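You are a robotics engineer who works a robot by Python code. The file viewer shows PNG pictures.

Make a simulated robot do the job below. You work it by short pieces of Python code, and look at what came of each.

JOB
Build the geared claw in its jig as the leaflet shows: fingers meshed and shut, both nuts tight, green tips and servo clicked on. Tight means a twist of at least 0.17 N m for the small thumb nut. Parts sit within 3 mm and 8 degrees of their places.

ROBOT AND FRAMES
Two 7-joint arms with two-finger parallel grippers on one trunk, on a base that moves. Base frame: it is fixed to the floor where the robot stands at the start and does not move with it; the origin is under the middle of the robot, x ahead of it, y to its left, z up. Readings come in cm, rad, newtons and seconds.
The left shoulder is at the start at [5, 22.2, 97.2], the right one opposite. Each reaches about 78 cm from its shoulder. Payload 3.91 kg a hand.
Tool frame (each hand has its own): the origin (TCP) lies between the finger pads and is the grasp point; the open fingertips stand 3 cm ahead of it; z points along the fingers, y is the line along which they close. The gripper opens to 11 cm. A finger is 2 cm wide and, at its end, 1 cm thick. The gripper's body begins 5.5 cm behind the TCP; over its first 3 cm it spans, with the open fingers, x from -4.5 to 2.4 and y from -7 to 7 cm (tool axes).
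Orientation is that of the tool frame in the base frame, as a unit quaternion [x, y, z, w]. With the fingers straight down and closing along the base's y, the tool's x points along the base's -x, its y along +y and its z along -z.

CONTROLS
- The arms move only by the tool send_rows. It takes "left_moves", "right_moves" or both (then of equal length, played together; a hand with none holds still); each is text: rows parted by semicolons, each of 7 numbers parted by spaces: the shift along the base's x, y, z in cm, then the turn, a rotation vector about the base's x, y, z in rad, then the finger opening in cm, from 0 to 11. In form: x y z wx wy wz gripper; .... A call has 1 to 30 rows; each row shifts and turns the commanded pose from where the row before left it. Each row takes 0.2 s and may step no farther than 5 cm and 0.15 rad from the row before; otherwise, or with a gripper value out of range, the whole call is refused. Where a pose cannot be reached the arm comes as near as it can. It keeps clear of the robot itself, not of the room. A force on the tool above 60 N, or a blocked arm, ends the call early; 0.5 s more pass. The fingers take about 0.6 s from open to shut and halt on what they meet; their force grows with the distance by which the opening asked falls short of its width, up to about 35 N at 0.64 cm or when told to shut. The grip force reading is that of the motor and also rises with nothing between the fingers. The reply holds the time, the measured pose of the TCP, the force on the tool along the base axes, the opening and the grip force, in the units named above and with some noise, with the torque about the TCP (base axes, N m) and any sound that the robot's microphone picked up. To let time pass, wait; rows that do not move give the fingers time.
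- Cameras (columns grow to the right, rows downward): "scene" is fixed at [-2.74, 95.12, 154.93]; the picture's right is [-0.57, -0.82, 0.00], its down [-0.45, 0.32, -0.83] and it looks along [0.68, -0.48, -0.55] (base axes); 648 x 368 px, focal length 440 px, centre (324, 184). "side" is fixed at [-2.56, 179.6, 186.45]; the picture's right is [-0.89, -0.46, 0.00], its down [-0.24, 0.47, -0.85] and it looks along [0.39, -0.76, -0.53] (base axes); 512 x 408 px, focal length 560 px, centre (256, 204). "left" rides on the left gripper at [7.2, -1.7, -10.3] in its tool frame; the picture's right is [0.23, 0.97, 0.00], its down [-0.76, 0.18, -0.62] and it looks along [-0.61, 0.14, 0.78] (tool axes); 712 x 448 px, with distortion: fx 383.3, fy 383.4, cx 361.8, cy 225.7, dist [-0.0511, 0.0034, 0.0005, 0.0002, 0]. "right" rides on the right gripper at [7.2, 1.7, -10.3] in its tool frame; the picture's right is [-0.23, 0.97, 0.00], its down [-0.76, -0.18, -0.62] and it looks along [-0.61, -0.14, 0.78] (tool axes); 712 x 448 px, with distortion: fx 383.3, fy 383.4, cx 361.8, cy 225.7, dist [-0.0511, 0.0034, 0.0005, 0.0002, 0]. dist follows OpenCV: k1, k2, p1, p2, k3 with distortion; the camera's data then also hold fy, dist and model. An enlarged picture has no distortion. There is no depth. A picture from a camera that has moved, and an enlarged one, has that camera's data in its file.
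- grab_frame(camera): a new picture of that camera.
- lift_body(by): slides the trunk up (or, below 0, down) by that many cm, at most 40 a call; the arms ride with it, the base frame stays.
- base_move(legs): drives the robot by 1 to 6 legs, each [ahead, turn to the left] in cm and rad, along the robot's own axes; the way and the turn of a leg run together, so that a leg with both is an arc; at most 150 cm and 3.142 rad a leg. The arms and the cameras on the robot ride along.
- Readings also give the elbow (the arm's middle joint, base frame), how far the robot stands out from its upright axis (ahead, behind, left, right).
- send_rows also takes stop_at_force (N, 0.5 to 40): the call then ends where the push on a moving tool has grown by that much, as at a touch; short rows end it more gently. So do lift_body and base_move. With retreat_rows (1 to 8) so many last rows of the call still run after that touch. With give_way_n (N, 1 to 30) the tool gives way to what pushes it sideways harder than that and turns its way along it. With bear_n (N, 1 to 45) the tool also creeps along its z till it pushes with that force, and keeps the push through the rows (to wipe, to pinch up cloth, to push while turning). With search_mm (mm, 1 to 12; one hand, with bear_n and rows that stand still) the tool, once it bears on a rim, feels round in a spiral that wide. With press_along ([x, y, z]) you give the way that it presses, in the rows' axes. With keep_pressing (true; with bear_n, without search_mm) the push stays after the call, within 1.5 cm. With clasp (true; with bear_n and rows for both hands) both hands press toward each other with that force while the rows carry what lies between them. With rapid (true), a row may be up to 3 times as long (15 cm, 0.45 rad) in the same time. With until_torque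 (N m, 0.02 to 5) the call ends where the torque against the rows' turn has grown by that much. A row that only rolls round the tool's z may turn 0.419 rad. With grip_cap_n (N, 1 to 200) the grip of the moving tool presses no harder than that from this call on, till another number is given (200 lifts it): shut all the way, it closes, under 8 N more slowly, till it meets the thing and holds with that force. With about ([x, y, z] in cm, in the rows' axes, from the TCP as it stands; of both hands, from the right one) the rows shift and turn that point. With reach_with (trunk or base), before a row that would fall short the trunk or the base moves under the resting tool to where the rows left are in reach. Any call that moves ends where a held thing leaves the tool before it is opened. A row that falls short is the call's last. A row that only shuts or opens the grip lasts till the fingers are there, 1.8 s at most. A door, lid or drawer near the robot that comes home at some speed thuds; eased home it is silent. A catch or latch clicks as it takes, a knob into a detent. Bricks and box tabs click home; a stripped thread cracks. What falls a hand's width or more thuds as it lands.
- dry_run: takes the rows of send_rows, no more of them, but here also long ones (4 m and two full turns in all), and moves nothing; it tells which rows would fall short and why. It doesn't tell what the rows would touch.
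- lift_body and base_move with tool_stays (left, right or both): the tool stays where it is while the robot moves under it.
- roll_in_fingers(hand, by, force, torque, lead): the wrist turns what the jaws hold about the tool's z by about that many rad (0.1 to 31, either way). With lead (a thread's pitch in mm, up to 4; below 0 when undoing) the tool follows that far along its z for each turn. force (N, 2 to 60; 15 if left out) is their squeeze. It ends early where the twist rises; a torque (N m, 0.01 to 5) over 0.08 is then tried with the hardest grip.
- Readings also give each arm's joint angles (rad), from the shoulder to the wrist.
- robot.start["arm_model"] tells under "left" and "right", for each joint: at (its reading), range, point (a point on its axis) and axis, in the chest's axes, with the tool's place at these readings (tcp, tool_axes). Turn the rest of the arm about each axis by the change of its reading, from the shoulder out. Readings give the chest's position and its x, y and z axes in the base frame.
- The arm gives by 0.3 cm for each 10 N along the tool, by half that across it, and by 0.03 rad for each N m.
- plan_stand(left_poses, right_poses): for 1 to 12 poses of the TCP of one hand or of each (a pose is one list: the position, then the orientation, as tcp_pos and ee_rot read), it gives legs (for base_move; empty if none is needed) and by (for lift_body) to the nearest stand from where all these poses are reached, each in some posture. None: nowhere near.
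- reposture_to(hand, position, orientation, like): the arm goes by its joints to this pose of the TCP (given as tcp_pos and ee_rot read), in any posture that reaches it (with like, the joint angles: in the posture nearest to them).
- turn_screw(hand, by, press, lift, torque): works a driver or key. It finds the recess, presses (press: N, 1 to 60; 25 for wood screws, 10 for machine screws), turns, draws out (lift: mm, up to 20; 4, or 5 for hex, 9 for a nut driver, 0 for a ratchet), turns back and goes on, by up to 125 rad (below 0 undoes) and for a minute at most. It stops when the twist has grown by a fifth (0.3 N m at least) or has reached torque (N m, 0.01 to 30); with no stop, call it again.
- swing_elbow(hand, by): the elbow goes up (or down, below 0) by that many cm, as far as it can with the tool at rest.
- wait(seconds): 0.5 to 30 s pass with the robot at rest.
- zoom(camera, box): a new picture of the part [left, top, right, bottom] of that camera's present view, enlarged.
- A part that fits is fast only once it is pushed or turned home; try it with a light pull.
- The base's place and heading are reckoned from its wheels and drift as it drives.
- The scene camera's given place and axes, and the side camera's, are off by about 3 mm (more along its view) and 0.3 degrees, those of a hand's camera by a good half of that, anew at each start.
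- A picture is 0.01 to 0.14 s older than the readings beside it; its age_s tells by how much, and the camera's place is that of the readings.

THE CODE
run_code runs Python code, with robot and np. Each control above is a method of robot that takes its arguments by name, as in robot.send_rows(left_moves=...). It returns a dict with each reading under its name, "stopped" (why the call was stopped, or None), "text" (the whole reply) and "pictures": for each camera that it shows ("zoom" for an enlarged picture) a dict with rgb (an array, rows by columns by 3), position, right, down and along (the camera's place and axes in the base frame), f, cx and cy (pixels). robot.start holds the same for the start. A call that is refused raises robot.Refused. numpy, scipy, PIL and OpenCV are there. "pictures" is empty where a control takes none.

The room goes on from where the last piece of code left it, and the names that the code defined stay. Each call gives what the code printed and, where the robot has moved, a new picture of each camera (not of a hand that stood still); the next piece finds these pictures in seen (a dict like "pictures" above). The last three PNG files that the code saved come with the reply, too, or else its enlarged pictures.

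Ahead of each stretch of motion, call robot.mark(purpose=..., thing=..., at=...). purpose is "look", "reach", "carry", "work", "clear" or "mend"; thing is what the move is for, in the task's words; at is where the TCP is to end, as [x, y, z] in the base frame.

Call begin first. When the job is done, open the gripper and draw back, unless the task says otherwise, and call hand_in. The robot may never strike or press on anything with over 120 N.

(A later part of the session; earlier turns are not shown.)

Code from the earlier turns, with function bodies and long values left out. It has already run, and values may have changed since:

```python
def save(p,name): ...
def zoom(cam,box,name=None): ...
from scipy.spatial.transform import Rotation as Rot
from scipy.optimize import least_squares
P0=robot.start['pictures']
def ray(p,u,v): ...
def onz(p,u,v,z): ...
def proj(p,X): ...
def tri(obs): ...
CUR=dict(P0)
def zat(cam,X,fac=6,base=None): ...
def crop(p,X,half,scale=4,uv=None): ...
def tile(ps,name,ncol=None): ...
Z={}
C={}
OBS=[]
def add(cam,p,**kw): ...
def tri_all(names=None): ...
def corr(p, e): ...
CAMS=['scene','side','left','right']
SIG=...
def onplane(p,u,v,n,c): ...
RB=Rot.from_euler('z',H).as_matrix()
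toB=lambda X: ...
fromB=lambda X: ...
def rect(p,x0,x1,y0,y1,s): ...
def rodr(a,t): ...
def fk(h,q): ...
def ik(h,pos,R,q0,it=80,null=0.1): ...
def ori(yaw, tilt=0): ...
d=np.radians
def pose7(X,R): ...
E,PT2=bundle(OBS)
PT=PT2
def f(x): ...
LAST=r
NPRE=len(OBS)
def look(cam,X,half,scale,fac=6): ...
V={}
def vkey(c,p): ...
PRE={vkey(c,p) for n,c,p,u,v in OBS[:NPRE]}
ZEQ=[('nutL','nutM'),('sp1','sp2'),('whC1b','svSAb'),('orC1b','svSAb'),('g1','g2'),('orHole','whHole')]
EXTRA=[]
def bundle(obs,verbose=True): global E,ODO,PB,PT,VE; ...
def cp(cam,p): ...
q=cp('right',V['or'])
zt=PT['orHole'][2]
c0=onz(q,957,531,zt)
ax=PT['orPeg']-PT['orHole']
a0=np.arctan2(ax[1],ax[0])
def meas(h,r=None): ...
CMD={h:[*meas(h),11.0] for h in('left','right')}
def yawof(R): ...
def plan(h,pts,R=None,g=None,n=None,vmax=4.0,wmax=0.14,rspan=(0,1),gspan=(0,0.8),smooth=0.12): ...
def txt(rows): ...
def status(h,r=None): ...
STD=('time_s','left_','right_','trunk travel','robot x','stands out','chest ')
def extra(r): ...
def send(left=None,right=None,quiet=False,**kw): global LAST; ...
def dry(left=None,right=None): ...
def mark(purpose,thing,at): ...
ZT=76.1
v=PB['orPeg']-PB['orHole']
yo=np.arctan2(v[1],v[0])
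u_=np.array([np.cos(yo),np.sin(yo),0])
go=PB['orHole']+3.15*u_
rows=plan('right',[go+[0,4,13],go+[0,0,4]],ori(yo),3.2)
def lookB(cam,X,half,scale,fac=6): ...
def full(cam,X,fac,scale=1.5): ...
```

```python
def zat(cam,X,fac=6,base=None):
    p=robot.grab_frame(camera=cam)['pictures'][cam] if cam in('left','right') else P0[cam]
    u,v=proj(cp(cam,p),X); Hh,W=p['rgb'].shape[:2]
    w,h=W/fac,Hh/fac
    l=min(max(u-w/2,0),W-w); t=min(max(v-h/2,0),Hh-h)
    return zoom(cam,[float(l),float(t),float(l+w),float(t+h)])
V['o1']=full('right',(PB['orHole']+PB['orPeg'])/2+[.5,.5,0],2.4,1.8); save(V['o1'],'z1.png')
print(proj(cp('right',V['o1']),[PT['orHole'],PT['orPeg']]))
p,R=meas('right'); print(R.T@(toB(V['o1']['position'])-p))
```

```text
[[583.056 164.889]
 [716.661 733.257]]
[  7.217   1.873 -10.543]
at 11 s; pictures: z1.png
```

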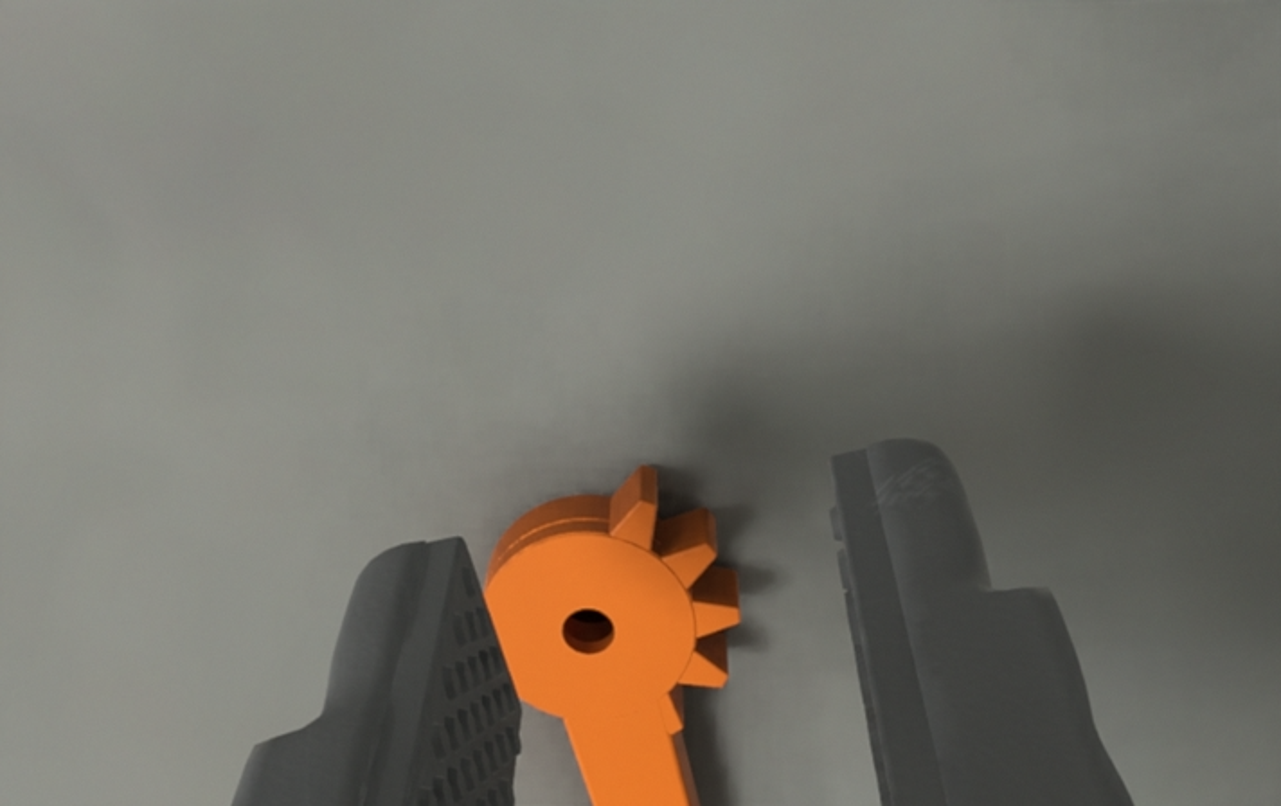

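```python
V['o1']=full('right',[83.0,-47.8,77.3],2.4,1.8); save(V['o1'],'z1.png')
zoom('side',[235,130,320,198],'z2.png')
zoom('scene',[400,110,480,160],'z3.png')
```

```text
at 11 s; pictures: z1.png, z2.png, z3.png
```

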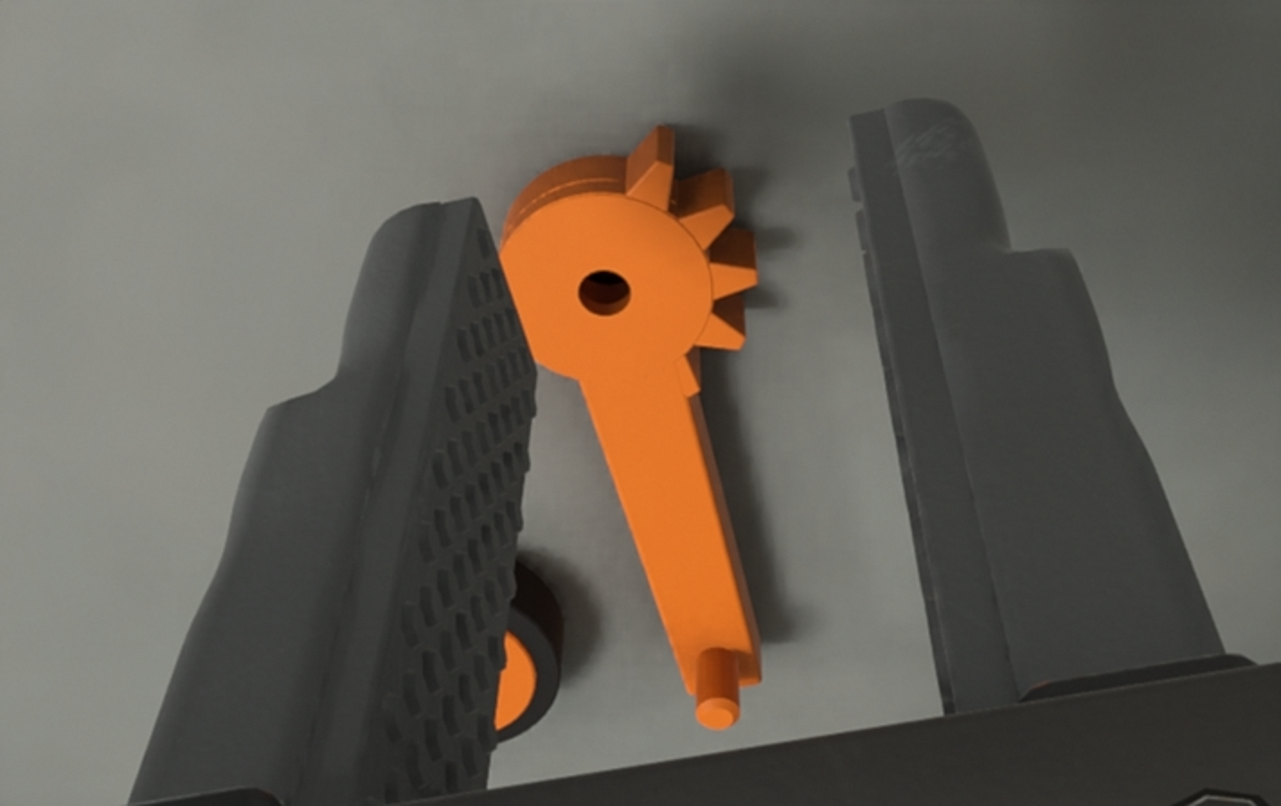

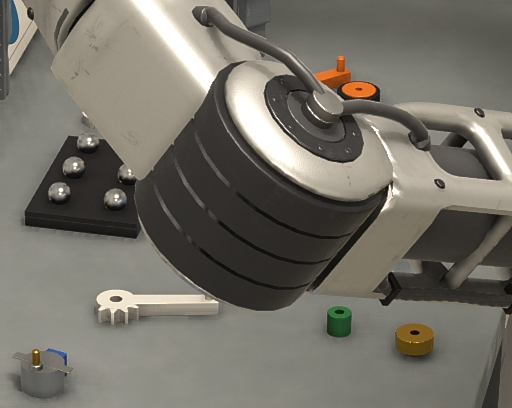

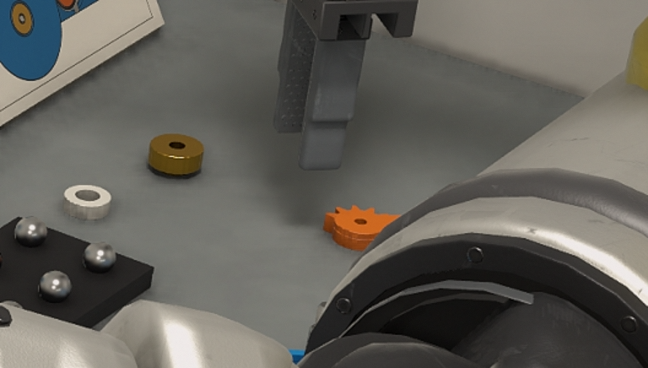

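```python
HIST={'left':[],'right':[]}
def camM(p):
    U,_,Vt=np.linalg.svd(np.stack([p['right'],p['down'],p['along']],1)); return U@Vt
def logcam(h,r=None,pic=None):
    p,R=meas(h,r); pic=pic or robot.grab_frame(camera=h)['pictures'][h]
    HIST[h].append((R.T@(toB(pic['position'])-p),R.T@RB.T@camM(pic)))
for h in HIST: logcam(h,robot.start,P0[h])
logcam('right'); logcam('left')
for h in HIST: print(h,[x[0] for x in HIST[h]]); print(HIST[h][0][1].T)
q=cp('right',V['o1'])
hole=toB(onz(q,604.5,293,77.08)); peg=toB(onz(q,718,717,78.18)); print(hole,peg,np.linalg.norm((hole-peg)[:2]))
p,R=meas('right')
for uv in [(473,198),(849,119)]:
    X=toB(onplane(q,*uv,fromB(R[:,2]),R[:,2]@p+3.0)); print(R.T@(X-p))
print(R.T@(hole-p),R.T@(peg-p))
def fkB(h,r=None):
    r=r or LAST; pp,RR_,_,_=fk(h,np.array(r[h+'_joint angles'])); Cx=np.array(r['chest axes']).T
    return toB(Cx@pp+r['chest position'])
print(fkB('right'),toB(LAST['chest position']))
```

```text
left [array([  7.36,  -1.55, -10.26]), array([  7.282,  -1.543, -10.25 ])]
[[ 0.227  0.974 -0.001]
 [-0.761  0.177 -0.624]
 [-0.607  0.143  0.781]]
right [array([  7.35,   1.65, -10.51]), array([  7.217,   1.873, -10.543])]
[[-0.227  0.974  0.   ]
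 [-0.761 -0.177 -0.624]
 [-0.608 -0.142  0.781]]
[ 84.007 -46.625  77.08 ] [ 79.744 -51.118  78.18 ] 6.193702647499306
[ 0.904 -1.524  3.   ]
[0.895 1.969 3.   ]
[-2.19  -1.208  6.3  ] [-8.389 -1.181  5.228]
[ 86.408 -45.899  83.446] [ 41.909   7.252 110.29 ]
at 11 s; pictures: none, as the robot has not moved
```

```python
go=CMD['right'][0]+R@[-2.19-3.15,-1.41,0]; go[2]=79.3
mark('reach','orange geared finger',go)
send(right=plan('right',[go+[0,0,2.0],go],vmax=1.8))
logcam('right')
V['o2']=full('right',hole,2.4,1.8); save(V['o2'],'z1.png')
zoom('scene',[420,120,470,150],'z3.png')
```

```text
right t 13.0 pos [ 81.9   -49.033  79.3  ] cmd [ 81.647 -48.95   79.3  ] yaw -133.75 zaxis [-0.003 -0.003 -1.   ] F [ 0.2 -0.   0.2] T [ 0.02 -0.03  0.  ] w 3.2 gf 0.0 
   q [1.688, 1.306, -2.169, 1.222, -1.363, 1.131, -0.951] elbow [ 56.2 -43.3 110.3] chest z 110.29
  > right joints allow a turn about the tool's z of: [4.014, -1.92]
at 13 s; pictures: scene, right, side, z1.png, z3.png
```

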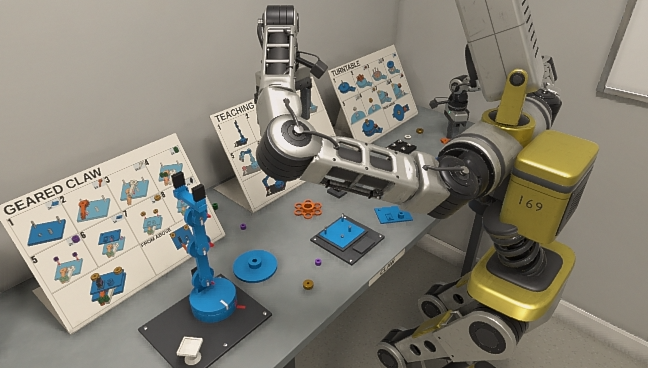

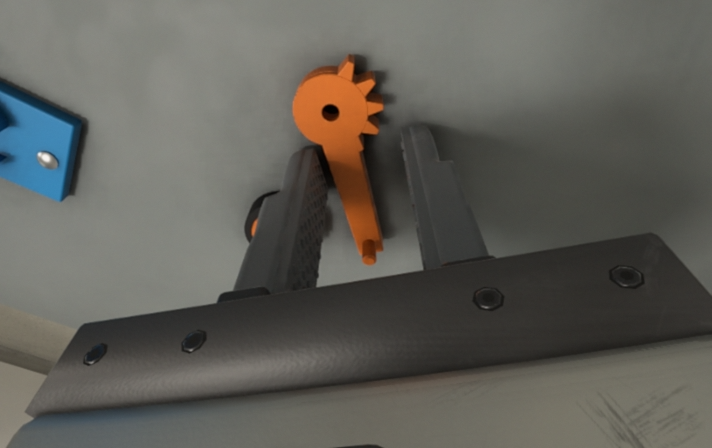

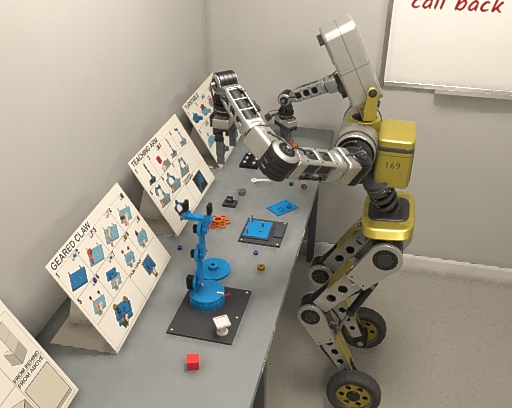

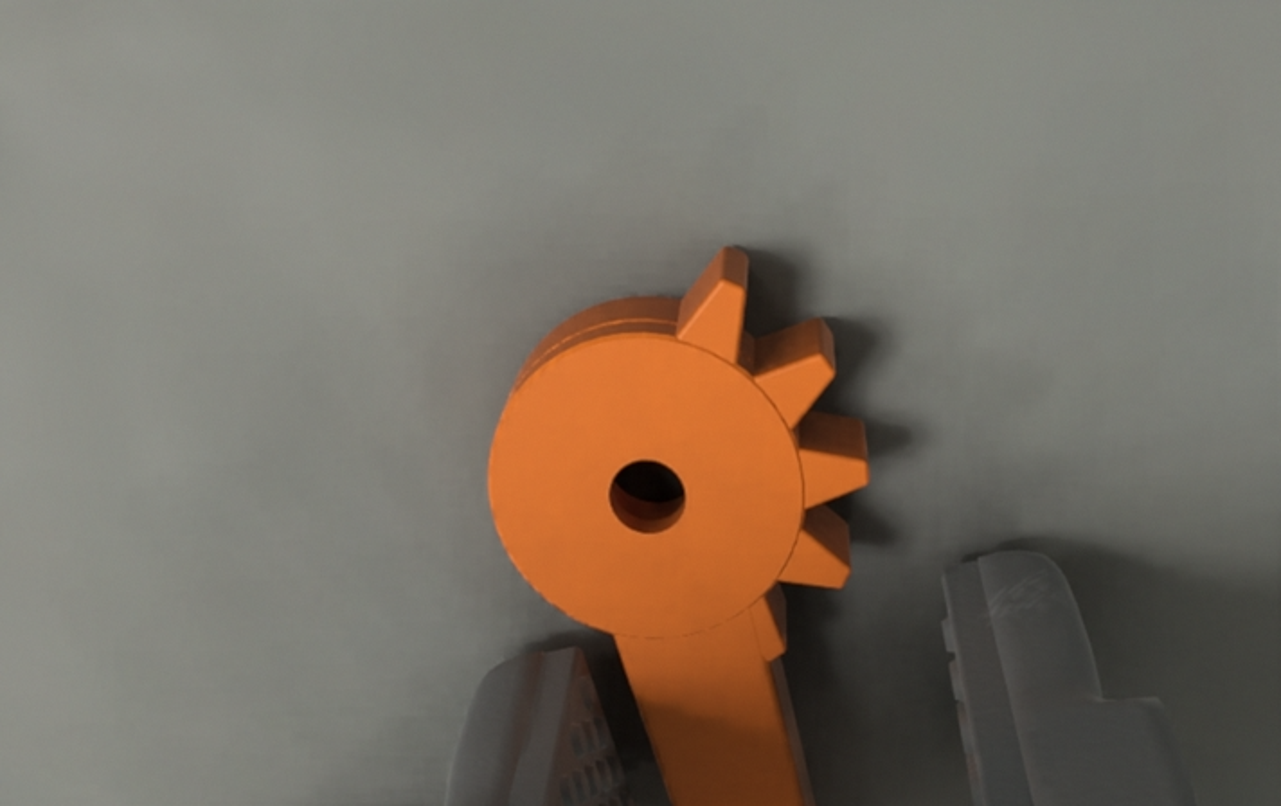

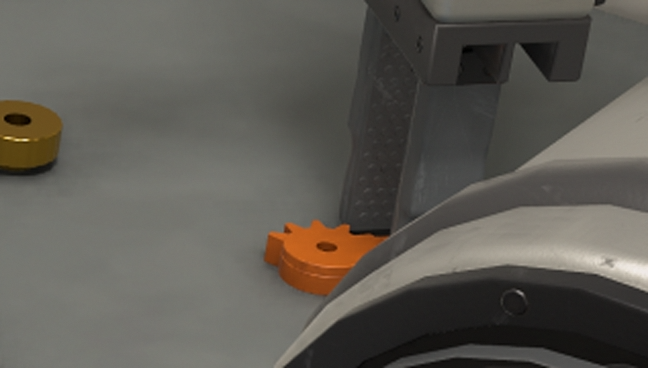

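```python
add('right',V['o1'],orHole2=(604.5,293)); add('right',V['o2'],orHole2=(647.5,497)); ZEQ.append(('orHole2','orHole'))
bundle(OBS)
print([x[0] for x in HIST['right']],PB['orHole2'])
CT={'right':np.array([7.3,1.68,-10.5]),'left':np.array([7.32,-1.6,-10.35])}
def tp(h,p):
    q=dict(p); M=HIST[h][0][1]@Rot.from_rotvec(E[h][3:]).as_matrix()
    q['position']=CT[h]; q['right'],q['down'],q['along']=M.T; return q
for k,uvs in [('o1',[(473,198),(849,119)]),('o2',[(580,648),(943,573)])]:
    print([onz(tp('right',V[k]),*uv,3.0) for uv in uvs])
t=tp('right',V['o2'])
for z in(2.1,2.22,2.35): print(z,onz(t,647.5,497,z),np.linalg.norm(onz(t,488,480,z)-onz(t,804,490,z)))
t=tp('right',V['o1'])
for z in(6.15,6.27,6.4): print(z,onz(t,604.5,293,z),np.linalg.norm((onz(t,604.5,293,z)-onz(t,718,717,z-1.1))[:2]))
```

```text
rms 0.55 odo [-0.255  0.125 -0.005] worst [('tMid', 'side', np.float64(3.8)), ('tMid', 'scene', np.float64(2.3)), ('tMid', 'side', np.float64(1.9))]
scene [-0.222  0.211  0.224] [-0.001  0.253 -0.252]
side [-0.07   0.175 -0.01 ] [-0.095  0.051 -0.112]
left [-0.088  0.045 -0.131] [-0.169 -0.065 -0.068]
right [-0.021 -0.01  -0.121] [-0.047  0.123 -0.068]
[array([  7.35,   1.65, -10.51]), array([  7.217,   1.873, -10.543]), array([  7.119,   1.803, -10.422])] [ 83.466 -46.896  76.985]
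[array([ 0.946, -1.721,  3.   ]), array([0.935, 1.742, 3.   ])]
[array([ 0.941, -1.677,  3.   ]), array([0.917, 1.738, 3.   ])]
2.1 [ 2.541 -0.508  2.1  ] 2.5631717721673635
2.22 [ 2.495 -0.529  2.22 ] 2.5875829319022903
2.35 [ 2.446 -0.552  2.35 ] 2.6140283549484615
6.15 [-2.056 -1.386  6.15 ] 6.060980428619569
6.27 [-2.124 -1.408  6.27 ] 6.112515587436256
6.4 [-2.197 -1.432  6.4  ] 6.16834579983381
at 13 s; pictures: none, as the robot has not moved
```

```python
OBS[:]=[o for o in OBS if o[0]!='orHole2' and not(o[0]=='tMid' and o[1] in('scene','side'))]; ZEQ.pop(); bundle(OBS,False)
R=CMD['right'][1]; dv=R@[-0.62,-0.5,0]; go=CMD['right'][0]+dv
mark('reach','orange geared finger',go)
z6=[0,0,0,0,0,0]
send(right=[[*(dv/2),0,0,0,3.0],[*(dv/2),0,0,0,2.4],z6+[1.8],z6+[0]])
logcam('right')
def fullT(h,Xt,fac,scale=1.8):
    p,R=meas(h); return full(h,p+R@np.array(Xt,float),fac,scale)
V['o3']=fullT('right',[2.2,0,2.2],3); save(V['o3'],'z1.png')
```

```text
right t 14.3 pos [ 81.051 -49.056  79.3  ] cmd [ 80.858 -49.056  79.3  ] yaw -133.75 zaxis [-0.001 -0.002 -1.   ] F [ 1.1  1.  -0.2] T [-0.02 -0.01  0.02] w 1.12 gf 35.1 
   q [1.7, 1.339, -2.168, 1.257, -1.386, 1.136, -0.942] elbow [ 55.7 -43.7 110.3] chest z 110.29
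  > left_mean force: [0.04, 0.03, 0.13]
  > right_mean force: [-0.1, 0.1, 0.0]
  > right joints allow a turn about the tool's z of: [3.84, -1.92]
at 14 s; pictures: scene, right, side, z1.png
```

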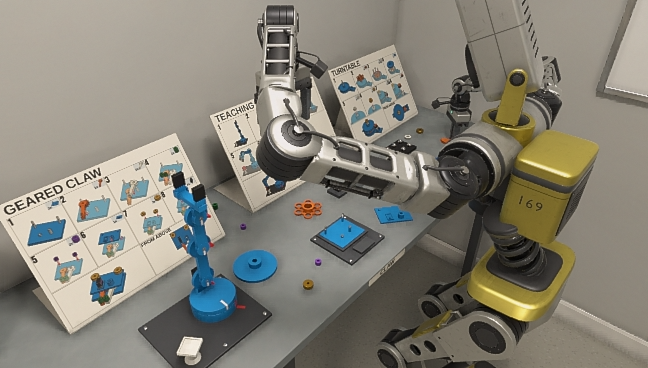

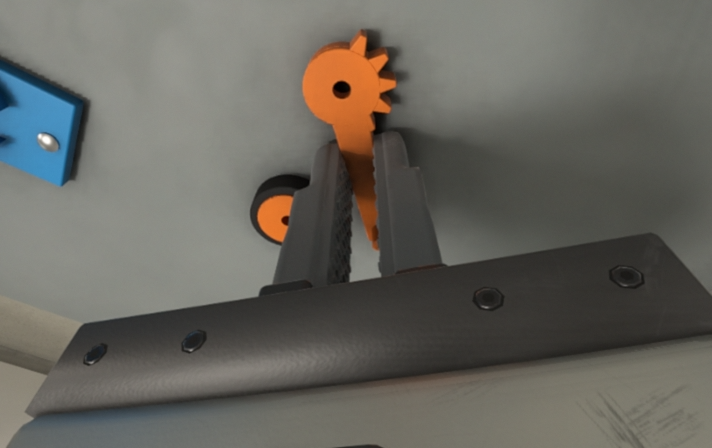

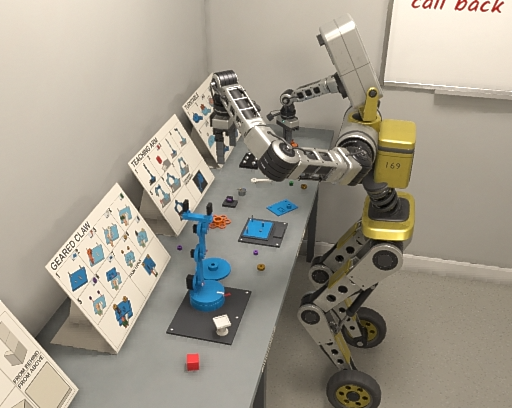

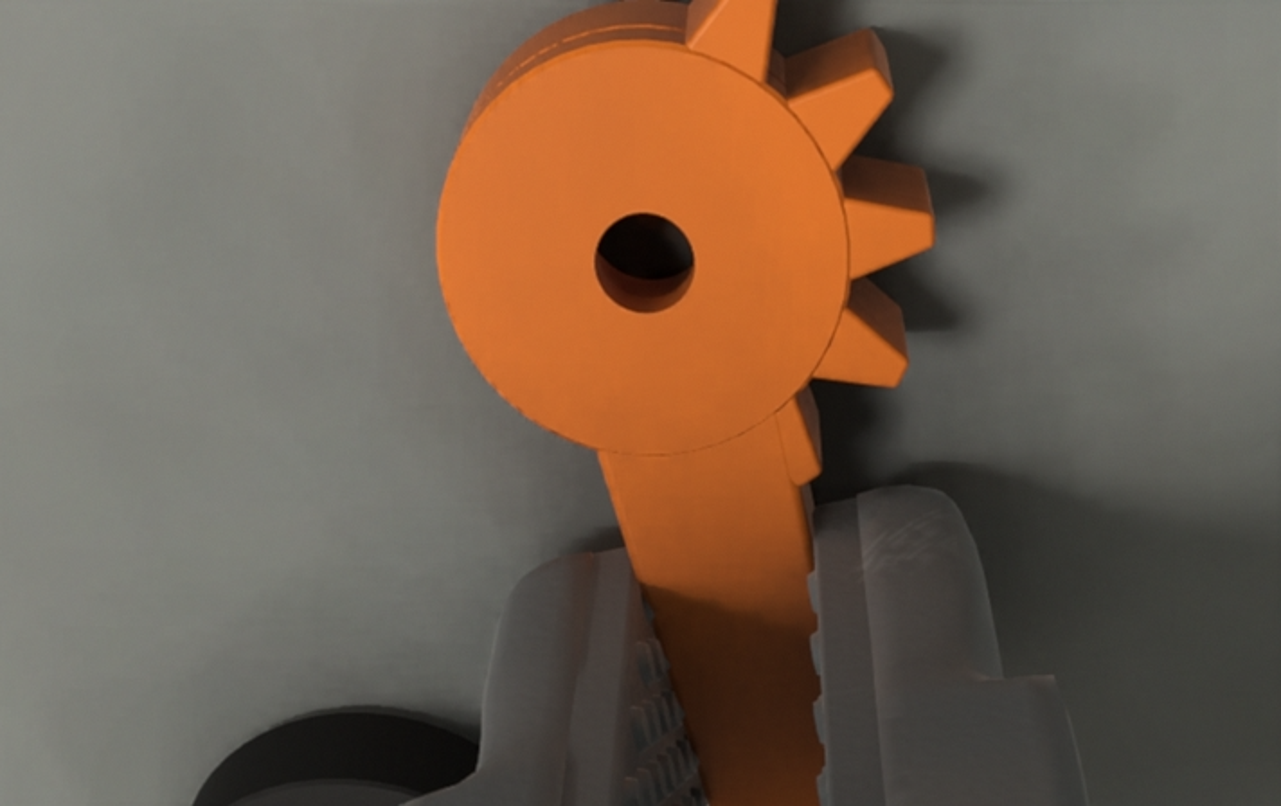

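```python
t=tp('right',V['o3']); hT=onz(t,644.5,263,2.22); print(hT)
JY=0.005
Rp=ori(d(-177.5)+JY); pl=PB['shortTop']-Rp@[hT[0],hT[1],0]; pl[2]=79.3+1.6; pl-=[0.17,0.04,0]
mark('carry','orange geared finger',pl)
p0=CMD['right'][0]
rows=plan('right',[p0+[0,1,6],[80,-35,90],[75,0,89],pl+[0,-1.5,5],pl+[0,0,1.6]],Rp,vmax=4.6,smooth=0.06); print(len(rows))
send(right=rows); logcam('right')
V['o4']=fullT('right',[2.3,1.2,3],1.9); save(V['o4'],'z1.png')
V['s1']=lookB('scene',PB['shortTop']+[-1,-1,1],(150,110),3.5); V['d1']=lookB('side',PB['shortTop']+[-1,-1,1],(130,90),4); tile([V['s1'],V['d1']],'z2.png',1)
```

```text
[3.179 0.056 2.22 ]
24
right t 19.6 pos [72.418 22.154 82.55 ] cmd [72.249 22.081 82.5  ] yaw -177.17 zaxis [-0.002 -0.002 -1.   ] F [-0.8 -0.4 -0.3] T [-0.02 -0.03  0.02] w 1.12 gf 35.3 
   q [1.583, -0.274, -1.876, 1.475, -1.524, 1.267, 1.689] elbow [ 75.   -5.2 109.8] chest z 110.32
  > right joints allow a turn about the tool's z of: [1.396, -4.538]
at 20 s; pictures: scene, right, side, z1.png, z2.png
```

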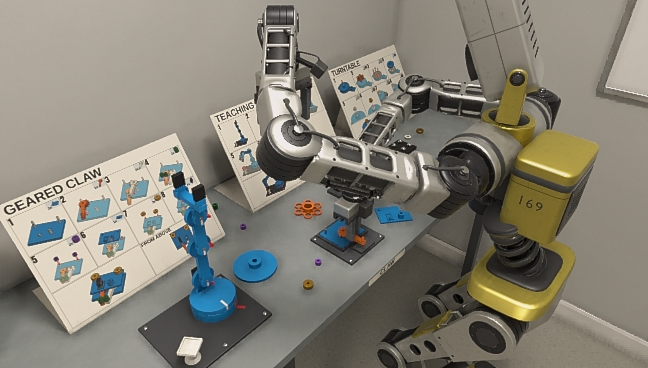

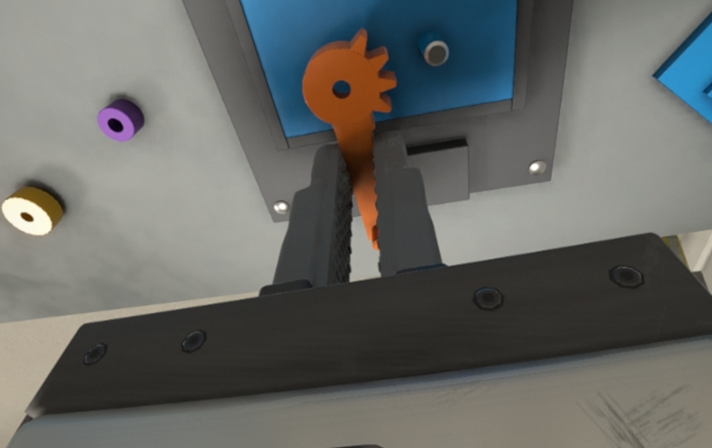

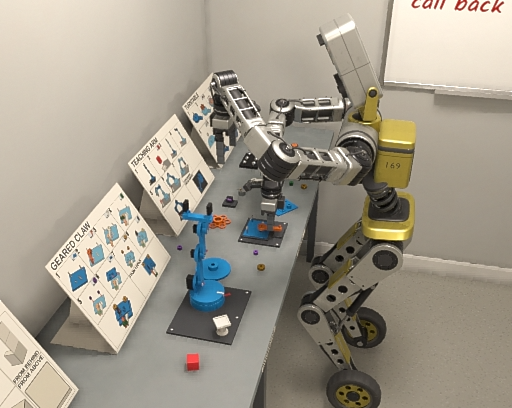

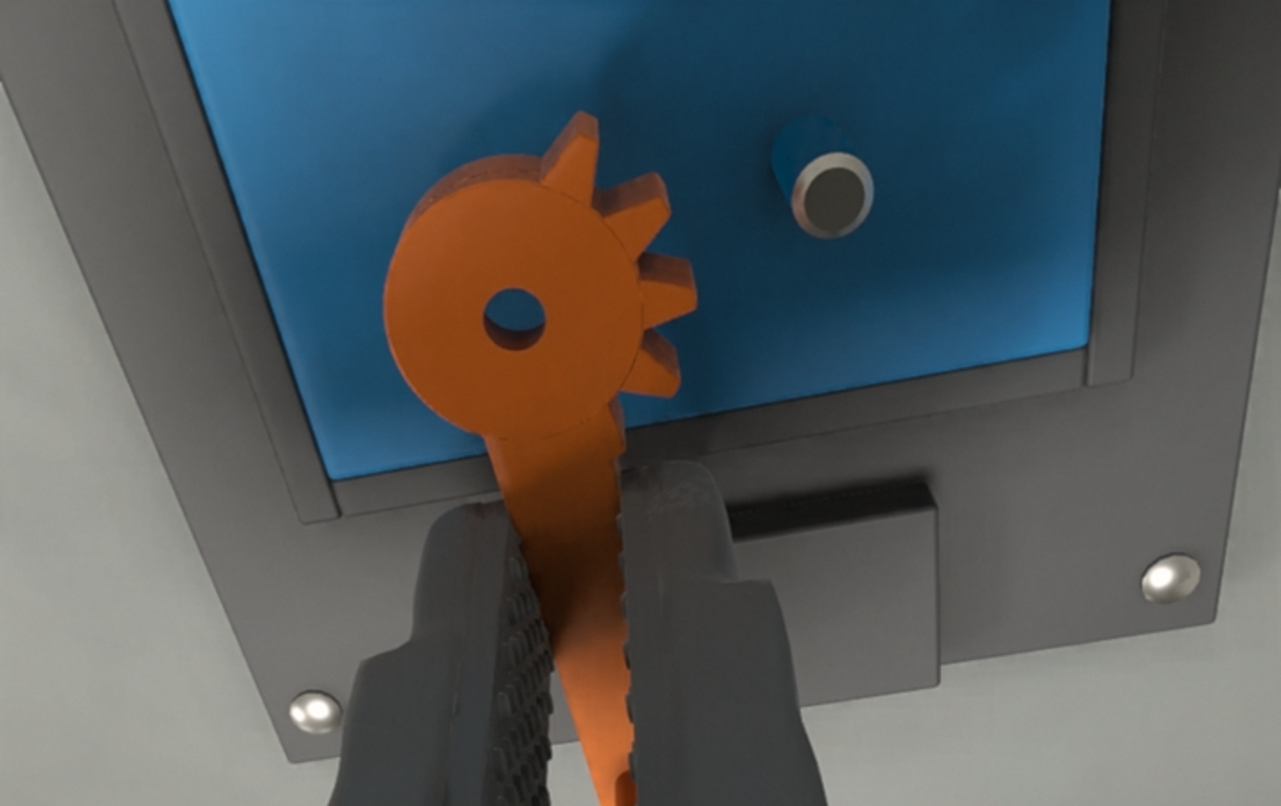

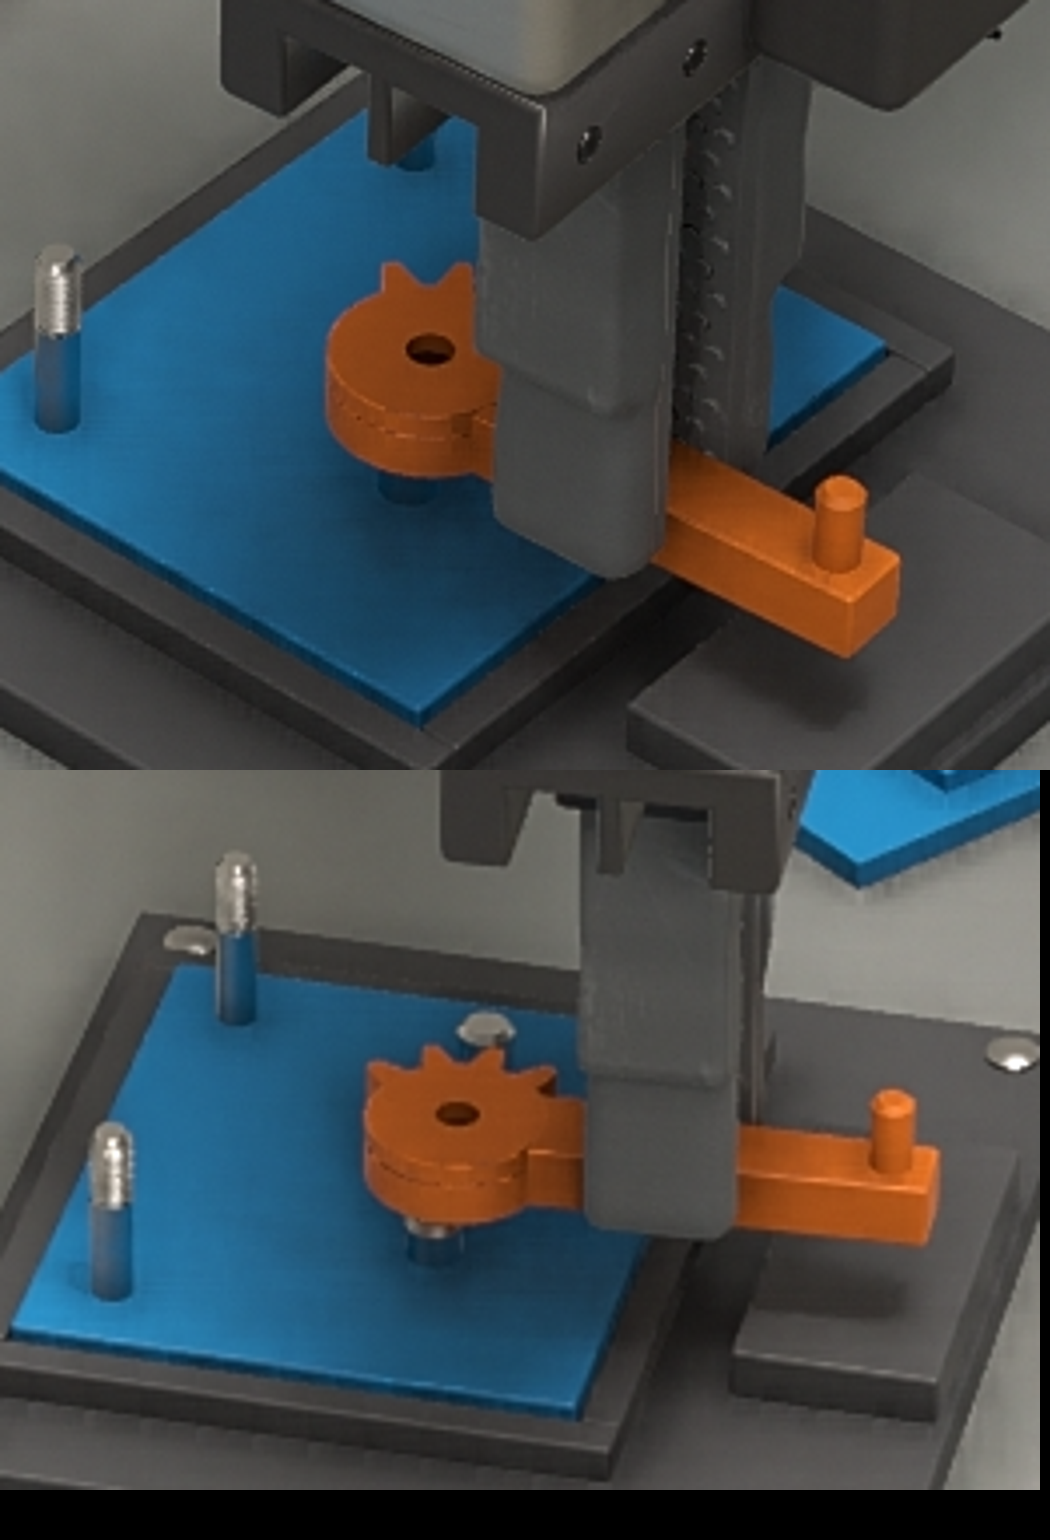

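```python
add('right',V['o4'],longTop=(833.5,199.5),bpFL=(331,480),bpFR=(1088,345),rivFR=(1171,578),rivFL=(316,712),blkFR=(939,685),blkBR=(936,506),h1=(515,319))
add('scene',V['s1'],h1=(430,350),p1=(842,487)); add('side',V['d1'],h1=(458,1113.5-770),p1=(893,1098-770))
V['a']=lookB('right',PB['sp1'],150,2); V['b']=lookB('right',PB['nutL'],150,2); tile([V['a'],V['b']],'z1.png')
bundle(OBS)
for n in ['h1','p1','shortTop','longTop','studLtop','studRtop','bpFL','bpFR']: print(n,PB[n])
t=tp('right',V['o4']); p,R=meas('right')
hT=onz(t,515,319,2.22); lT=onz(t,833.5,199.5,82.5-79.46); print(hT,lT,R@(lT-hT))
print(np.linalg.norm(onz(t,1171,578,82.5-76.95)-onz(t,316,712,82.5-76.95)))
print(toB(tri([(cp('scene',V['s1']),430,350),(cp('side',V['d1']),458,1113.5-770)])[0]))
```

```text
rms 0.33 odo [-0.269  0.105 -0.005] worst [('bpFR', 'right', np.float64(-1.7)), ('bpFR', 'right', np.float64(-1.2)), ('blkFR', 'scene', np.float64(-1.2))]
scene [-0.164  0.205  0.329] [ 0.026  0.216 -0.217]
side [-0.043  0.082 -0.032] [-0.109  0.021 -0.061]
left [-0.082  0.085 -0.03 ] [-0.203 -0.135 -0.087]
right [-0.018  0.043 -0.01 ] [-0.069  0.134 -0.063]
h1 [75.368 22.274 80.079]
p1 [69.19  21.951 81.168]
shortTop [75.718 22.174 78.198]
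longTop [75.737 18.976 79.401]
studLtop [79.905 24.211 80.303]
studRtop [79.952 17.002 80.315]
bpFL [72.926 25.338 77.579]
bpFR [72.999 15.778 77.611]
[3.185 0.058 2.22 ] [3.355 3.373 3.04 ] [ 0.332 -3.304 -0.815]
12.859540925049378
[75.348 22.321 80.116]
at 20 s; pictures: z1.png
```

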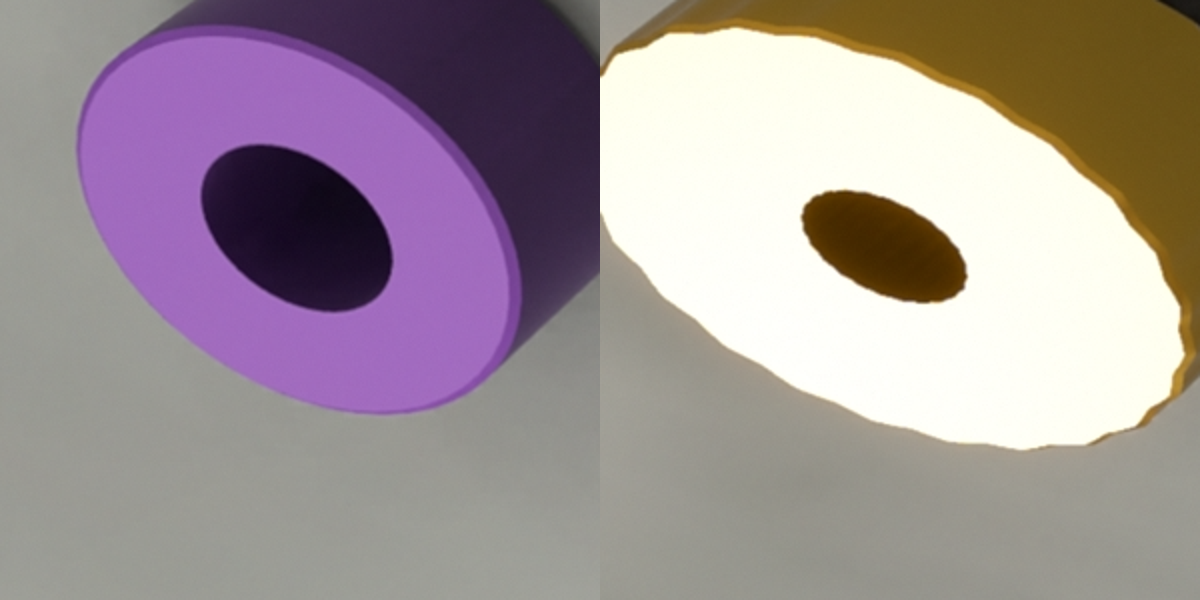

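```python
add('right',V['a'],sp1=(297,227.5)); add('right',V['b'],nutL=(884.5-600,246.5))
def down(dxy,dz_list,g=0,nlat=2):
    return [[dxy[0]/nlat*(i<nlat),dxy[1]/nlat*(i<nlat),-dz,0,0,0,g] for i,dz in enumerate(dz_list)]
mark('carry','orange geared finger',CMD['right'][0]+[.33,-.1,-1.55])
c0=CMD['right'][0].copy()
send(right=down([0.33,-0.10],[.2,.25,.2,.2,.2,.2,.15,.1,.1]),stop_at_force=5); logcam('right')
V['o5']=fullT('right',[2.3,1.2,3],1.9); save(V['o5'],'z1.png')
def fixedviews(X,name='z2.png'):
    V['s1']=lookB('scene',X,(150,100),3.5); V['d1']=lookB('side',X,(130,85),4); tile([V['s1'],V['d1']],name,1)
fixedviews(PB['shortTop']+[-1,-1,1])
```

```text
right t 21.7 pos [72.8   22.032 81.   ] cmd [72.579 21.981 80.9  ] yaw -177.17 zaxis [-0.002 -0.002 -1.   ] F [ 0.5 -0.8  0.9] T [ 0.01 -0.01  0.02] w 1.12 gf 34.9 
   q [1.555, -0.276, -1.904, 1.456, -1.545, 1.244, 1.677] elbow [ 75.2  -5.2 109.5] chest z 110.32
  > right joints allow a turn about the tool's z of: [1.396, -4.538]
at 22 s; pictures: scene, right, side, z1.png, z2.png
```

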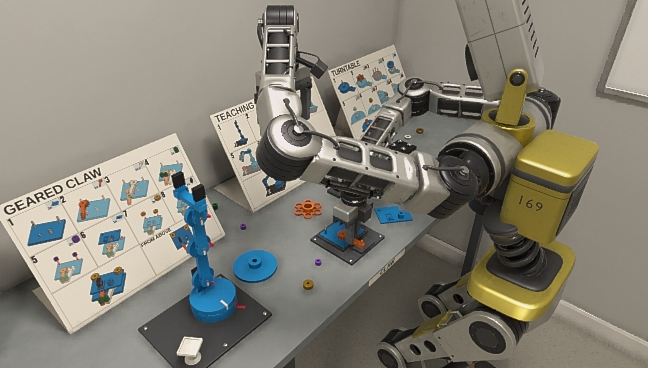

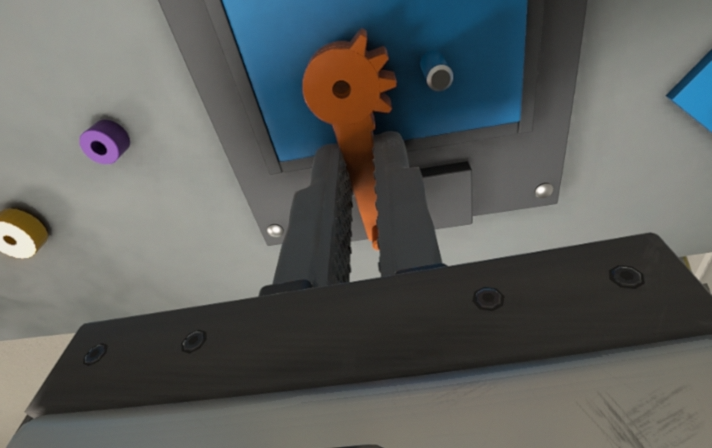

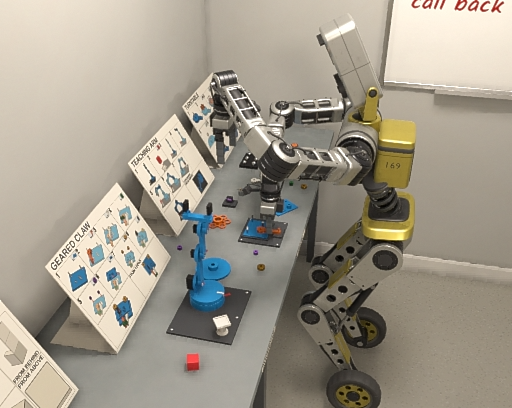

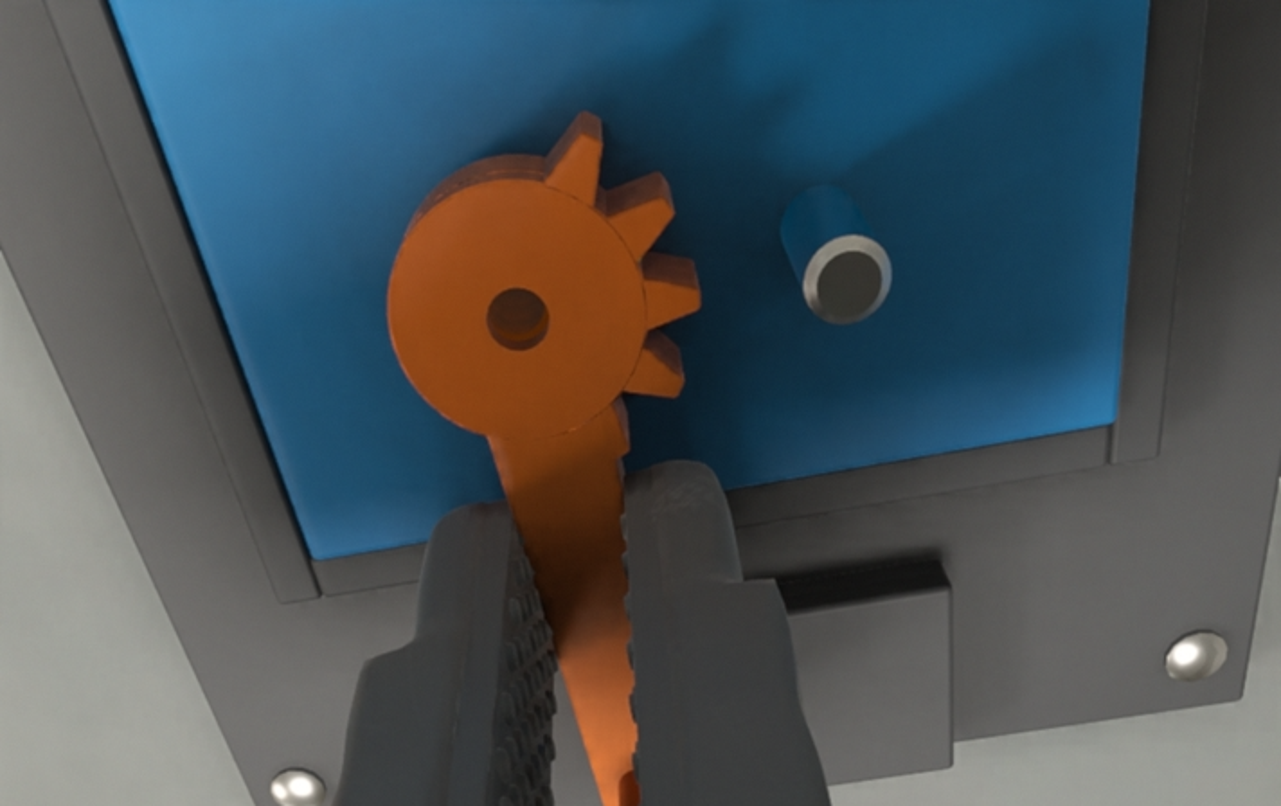

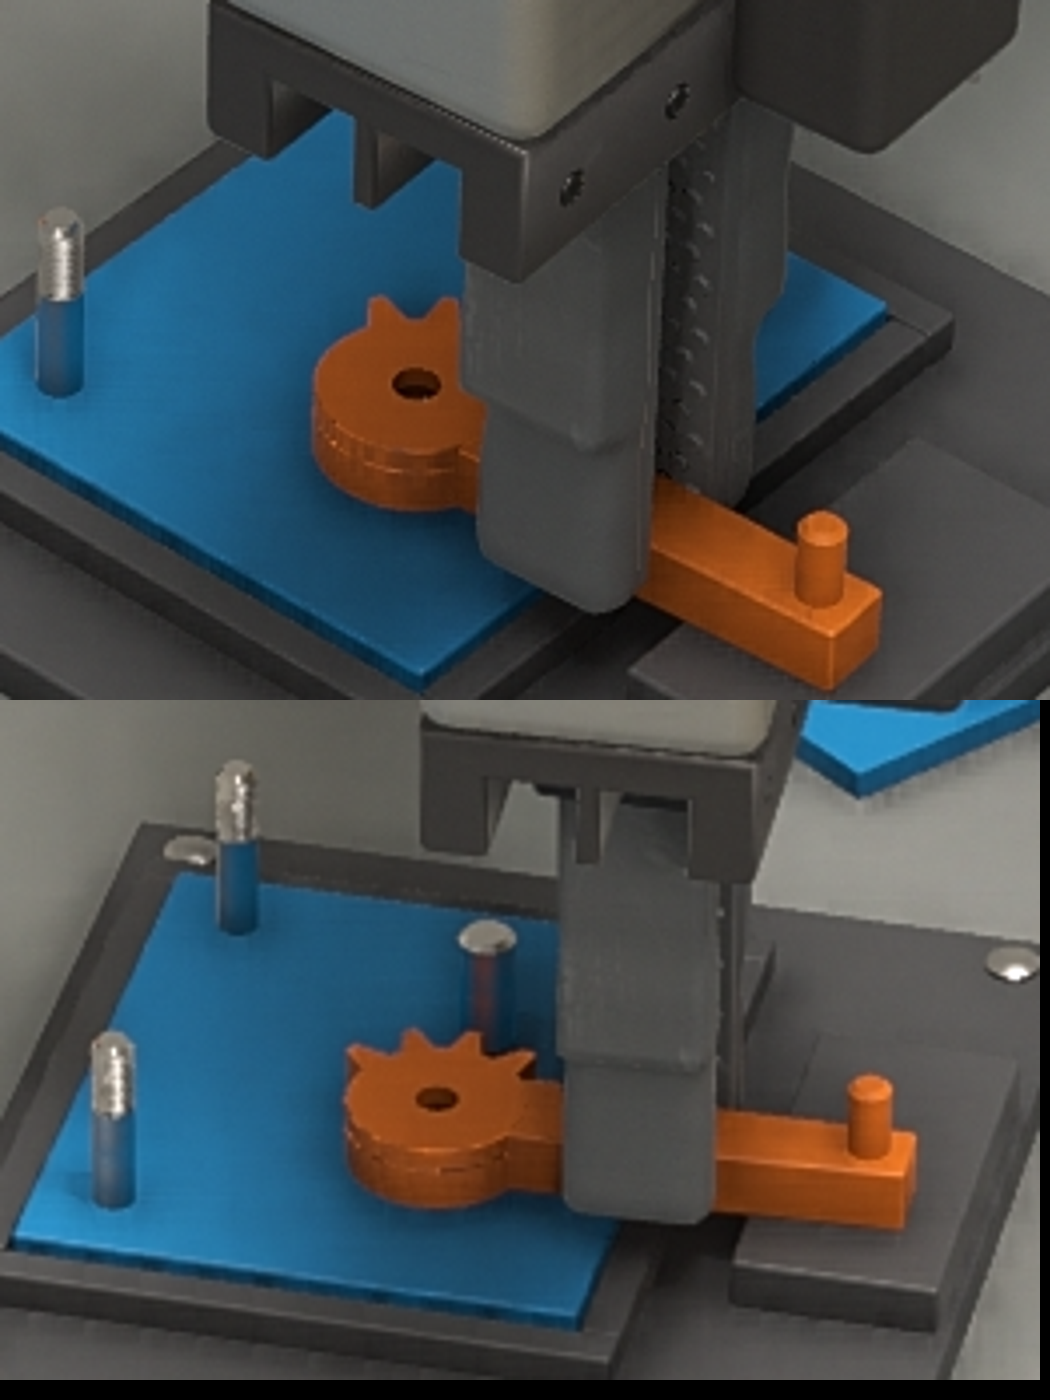

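```python
add('right',V['o5'],longTop=(848,285),bpFL=(313,560),bpFR=(1115,423),rivFR=(1196,655),rivFL=(298,788),blkFR=(952,767),blkBR=(950,585),h2=(518,319))
add('scene',V['s1'],h2=(416.5,384),p2=(823,523)); add('side',V['d1'],h2=(437,1098-700),p2=(871,1083-700))
bundle(OBS,False)
for n in ['h2','p2','shortTop','longTop','longBase','bpFL','whHole','whPeg']: print(n,PB[n])
assert PB['h2'][2]<78.8
CMD['right'][0]+= [0.19,0.03,0.04]
v=PB['whPeg']-PB['whHole']; yw=np.arctan2(v[1],v[0]); u_=np.array([np.cos(yw),np.sin(yw),0])
gw=PB['whHole']+2.9*u_; gw[2]=79.33
p0=CMD['right'][0].copy()
mark('clear','orange geared finger',p0+[0,0,3.5])
send(right=[z6+[2.0]],quiet=True)
rows=plan('right',[p0+[0,0,4.5],[78,10,87.5],gw+[0,2,7],gw+[0,0,2.6]],ori(yw),3.0,vmax=4.0,rspan=(0.12,0.9),gspan=(0.1,0.6),smooth=0.06)
mark('reach','white geared finger',gw)
send(right=rows); logcam('right')
V['w1']=full('right',(PB['whHole']+PB['whPeg'])/2+[1,.3,0],1.9,1.8); save(V['w1'],'z1.png')
print(proj(cp('right',V['w1']),[PT['whHole'],PT['whPeg']]))
fixedviews(PB['shortTop']+[-1.5,-1,0.5])
```

```text
h2 [75.726 22.104 78.637]
p2 [69.531 21.794 79.734]
shortTop [75.742 22.171 78.185]
longTop [75.752 18.966 79.398]
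longBase [75.768 18.955 77.63 ]
bpFL [72.942 25.329 77.572]
whHole [ 87.046 -13.213  76.991]
whPeg [ 81.081 -14.848  78.06 ]
right t 25.8 pos [ 84.021 -14.135  82.04 ] cmd [ 84.249 -13.98   81.93 ] yaw -164.89 zaxis [-0.002  0.002 -1.   ] F [ 0.3 -0.1  0. ] T [-0.02  0.03 -0.01] w 3.0 gf 0.1 
   q [1.66, 0.831, -2.002, 1.848, -1.611, 1.204, 0.745] elbow [ 68.1 -35.9 111.5] chest z 110.39
  > right joints allow a turn about the tool's z of: [2.269, -3.665]
[[602.559 232.432]
 [717.986 704.213]]
at 26 s; pictures: scene, right, side, z1.png, z2.png
```

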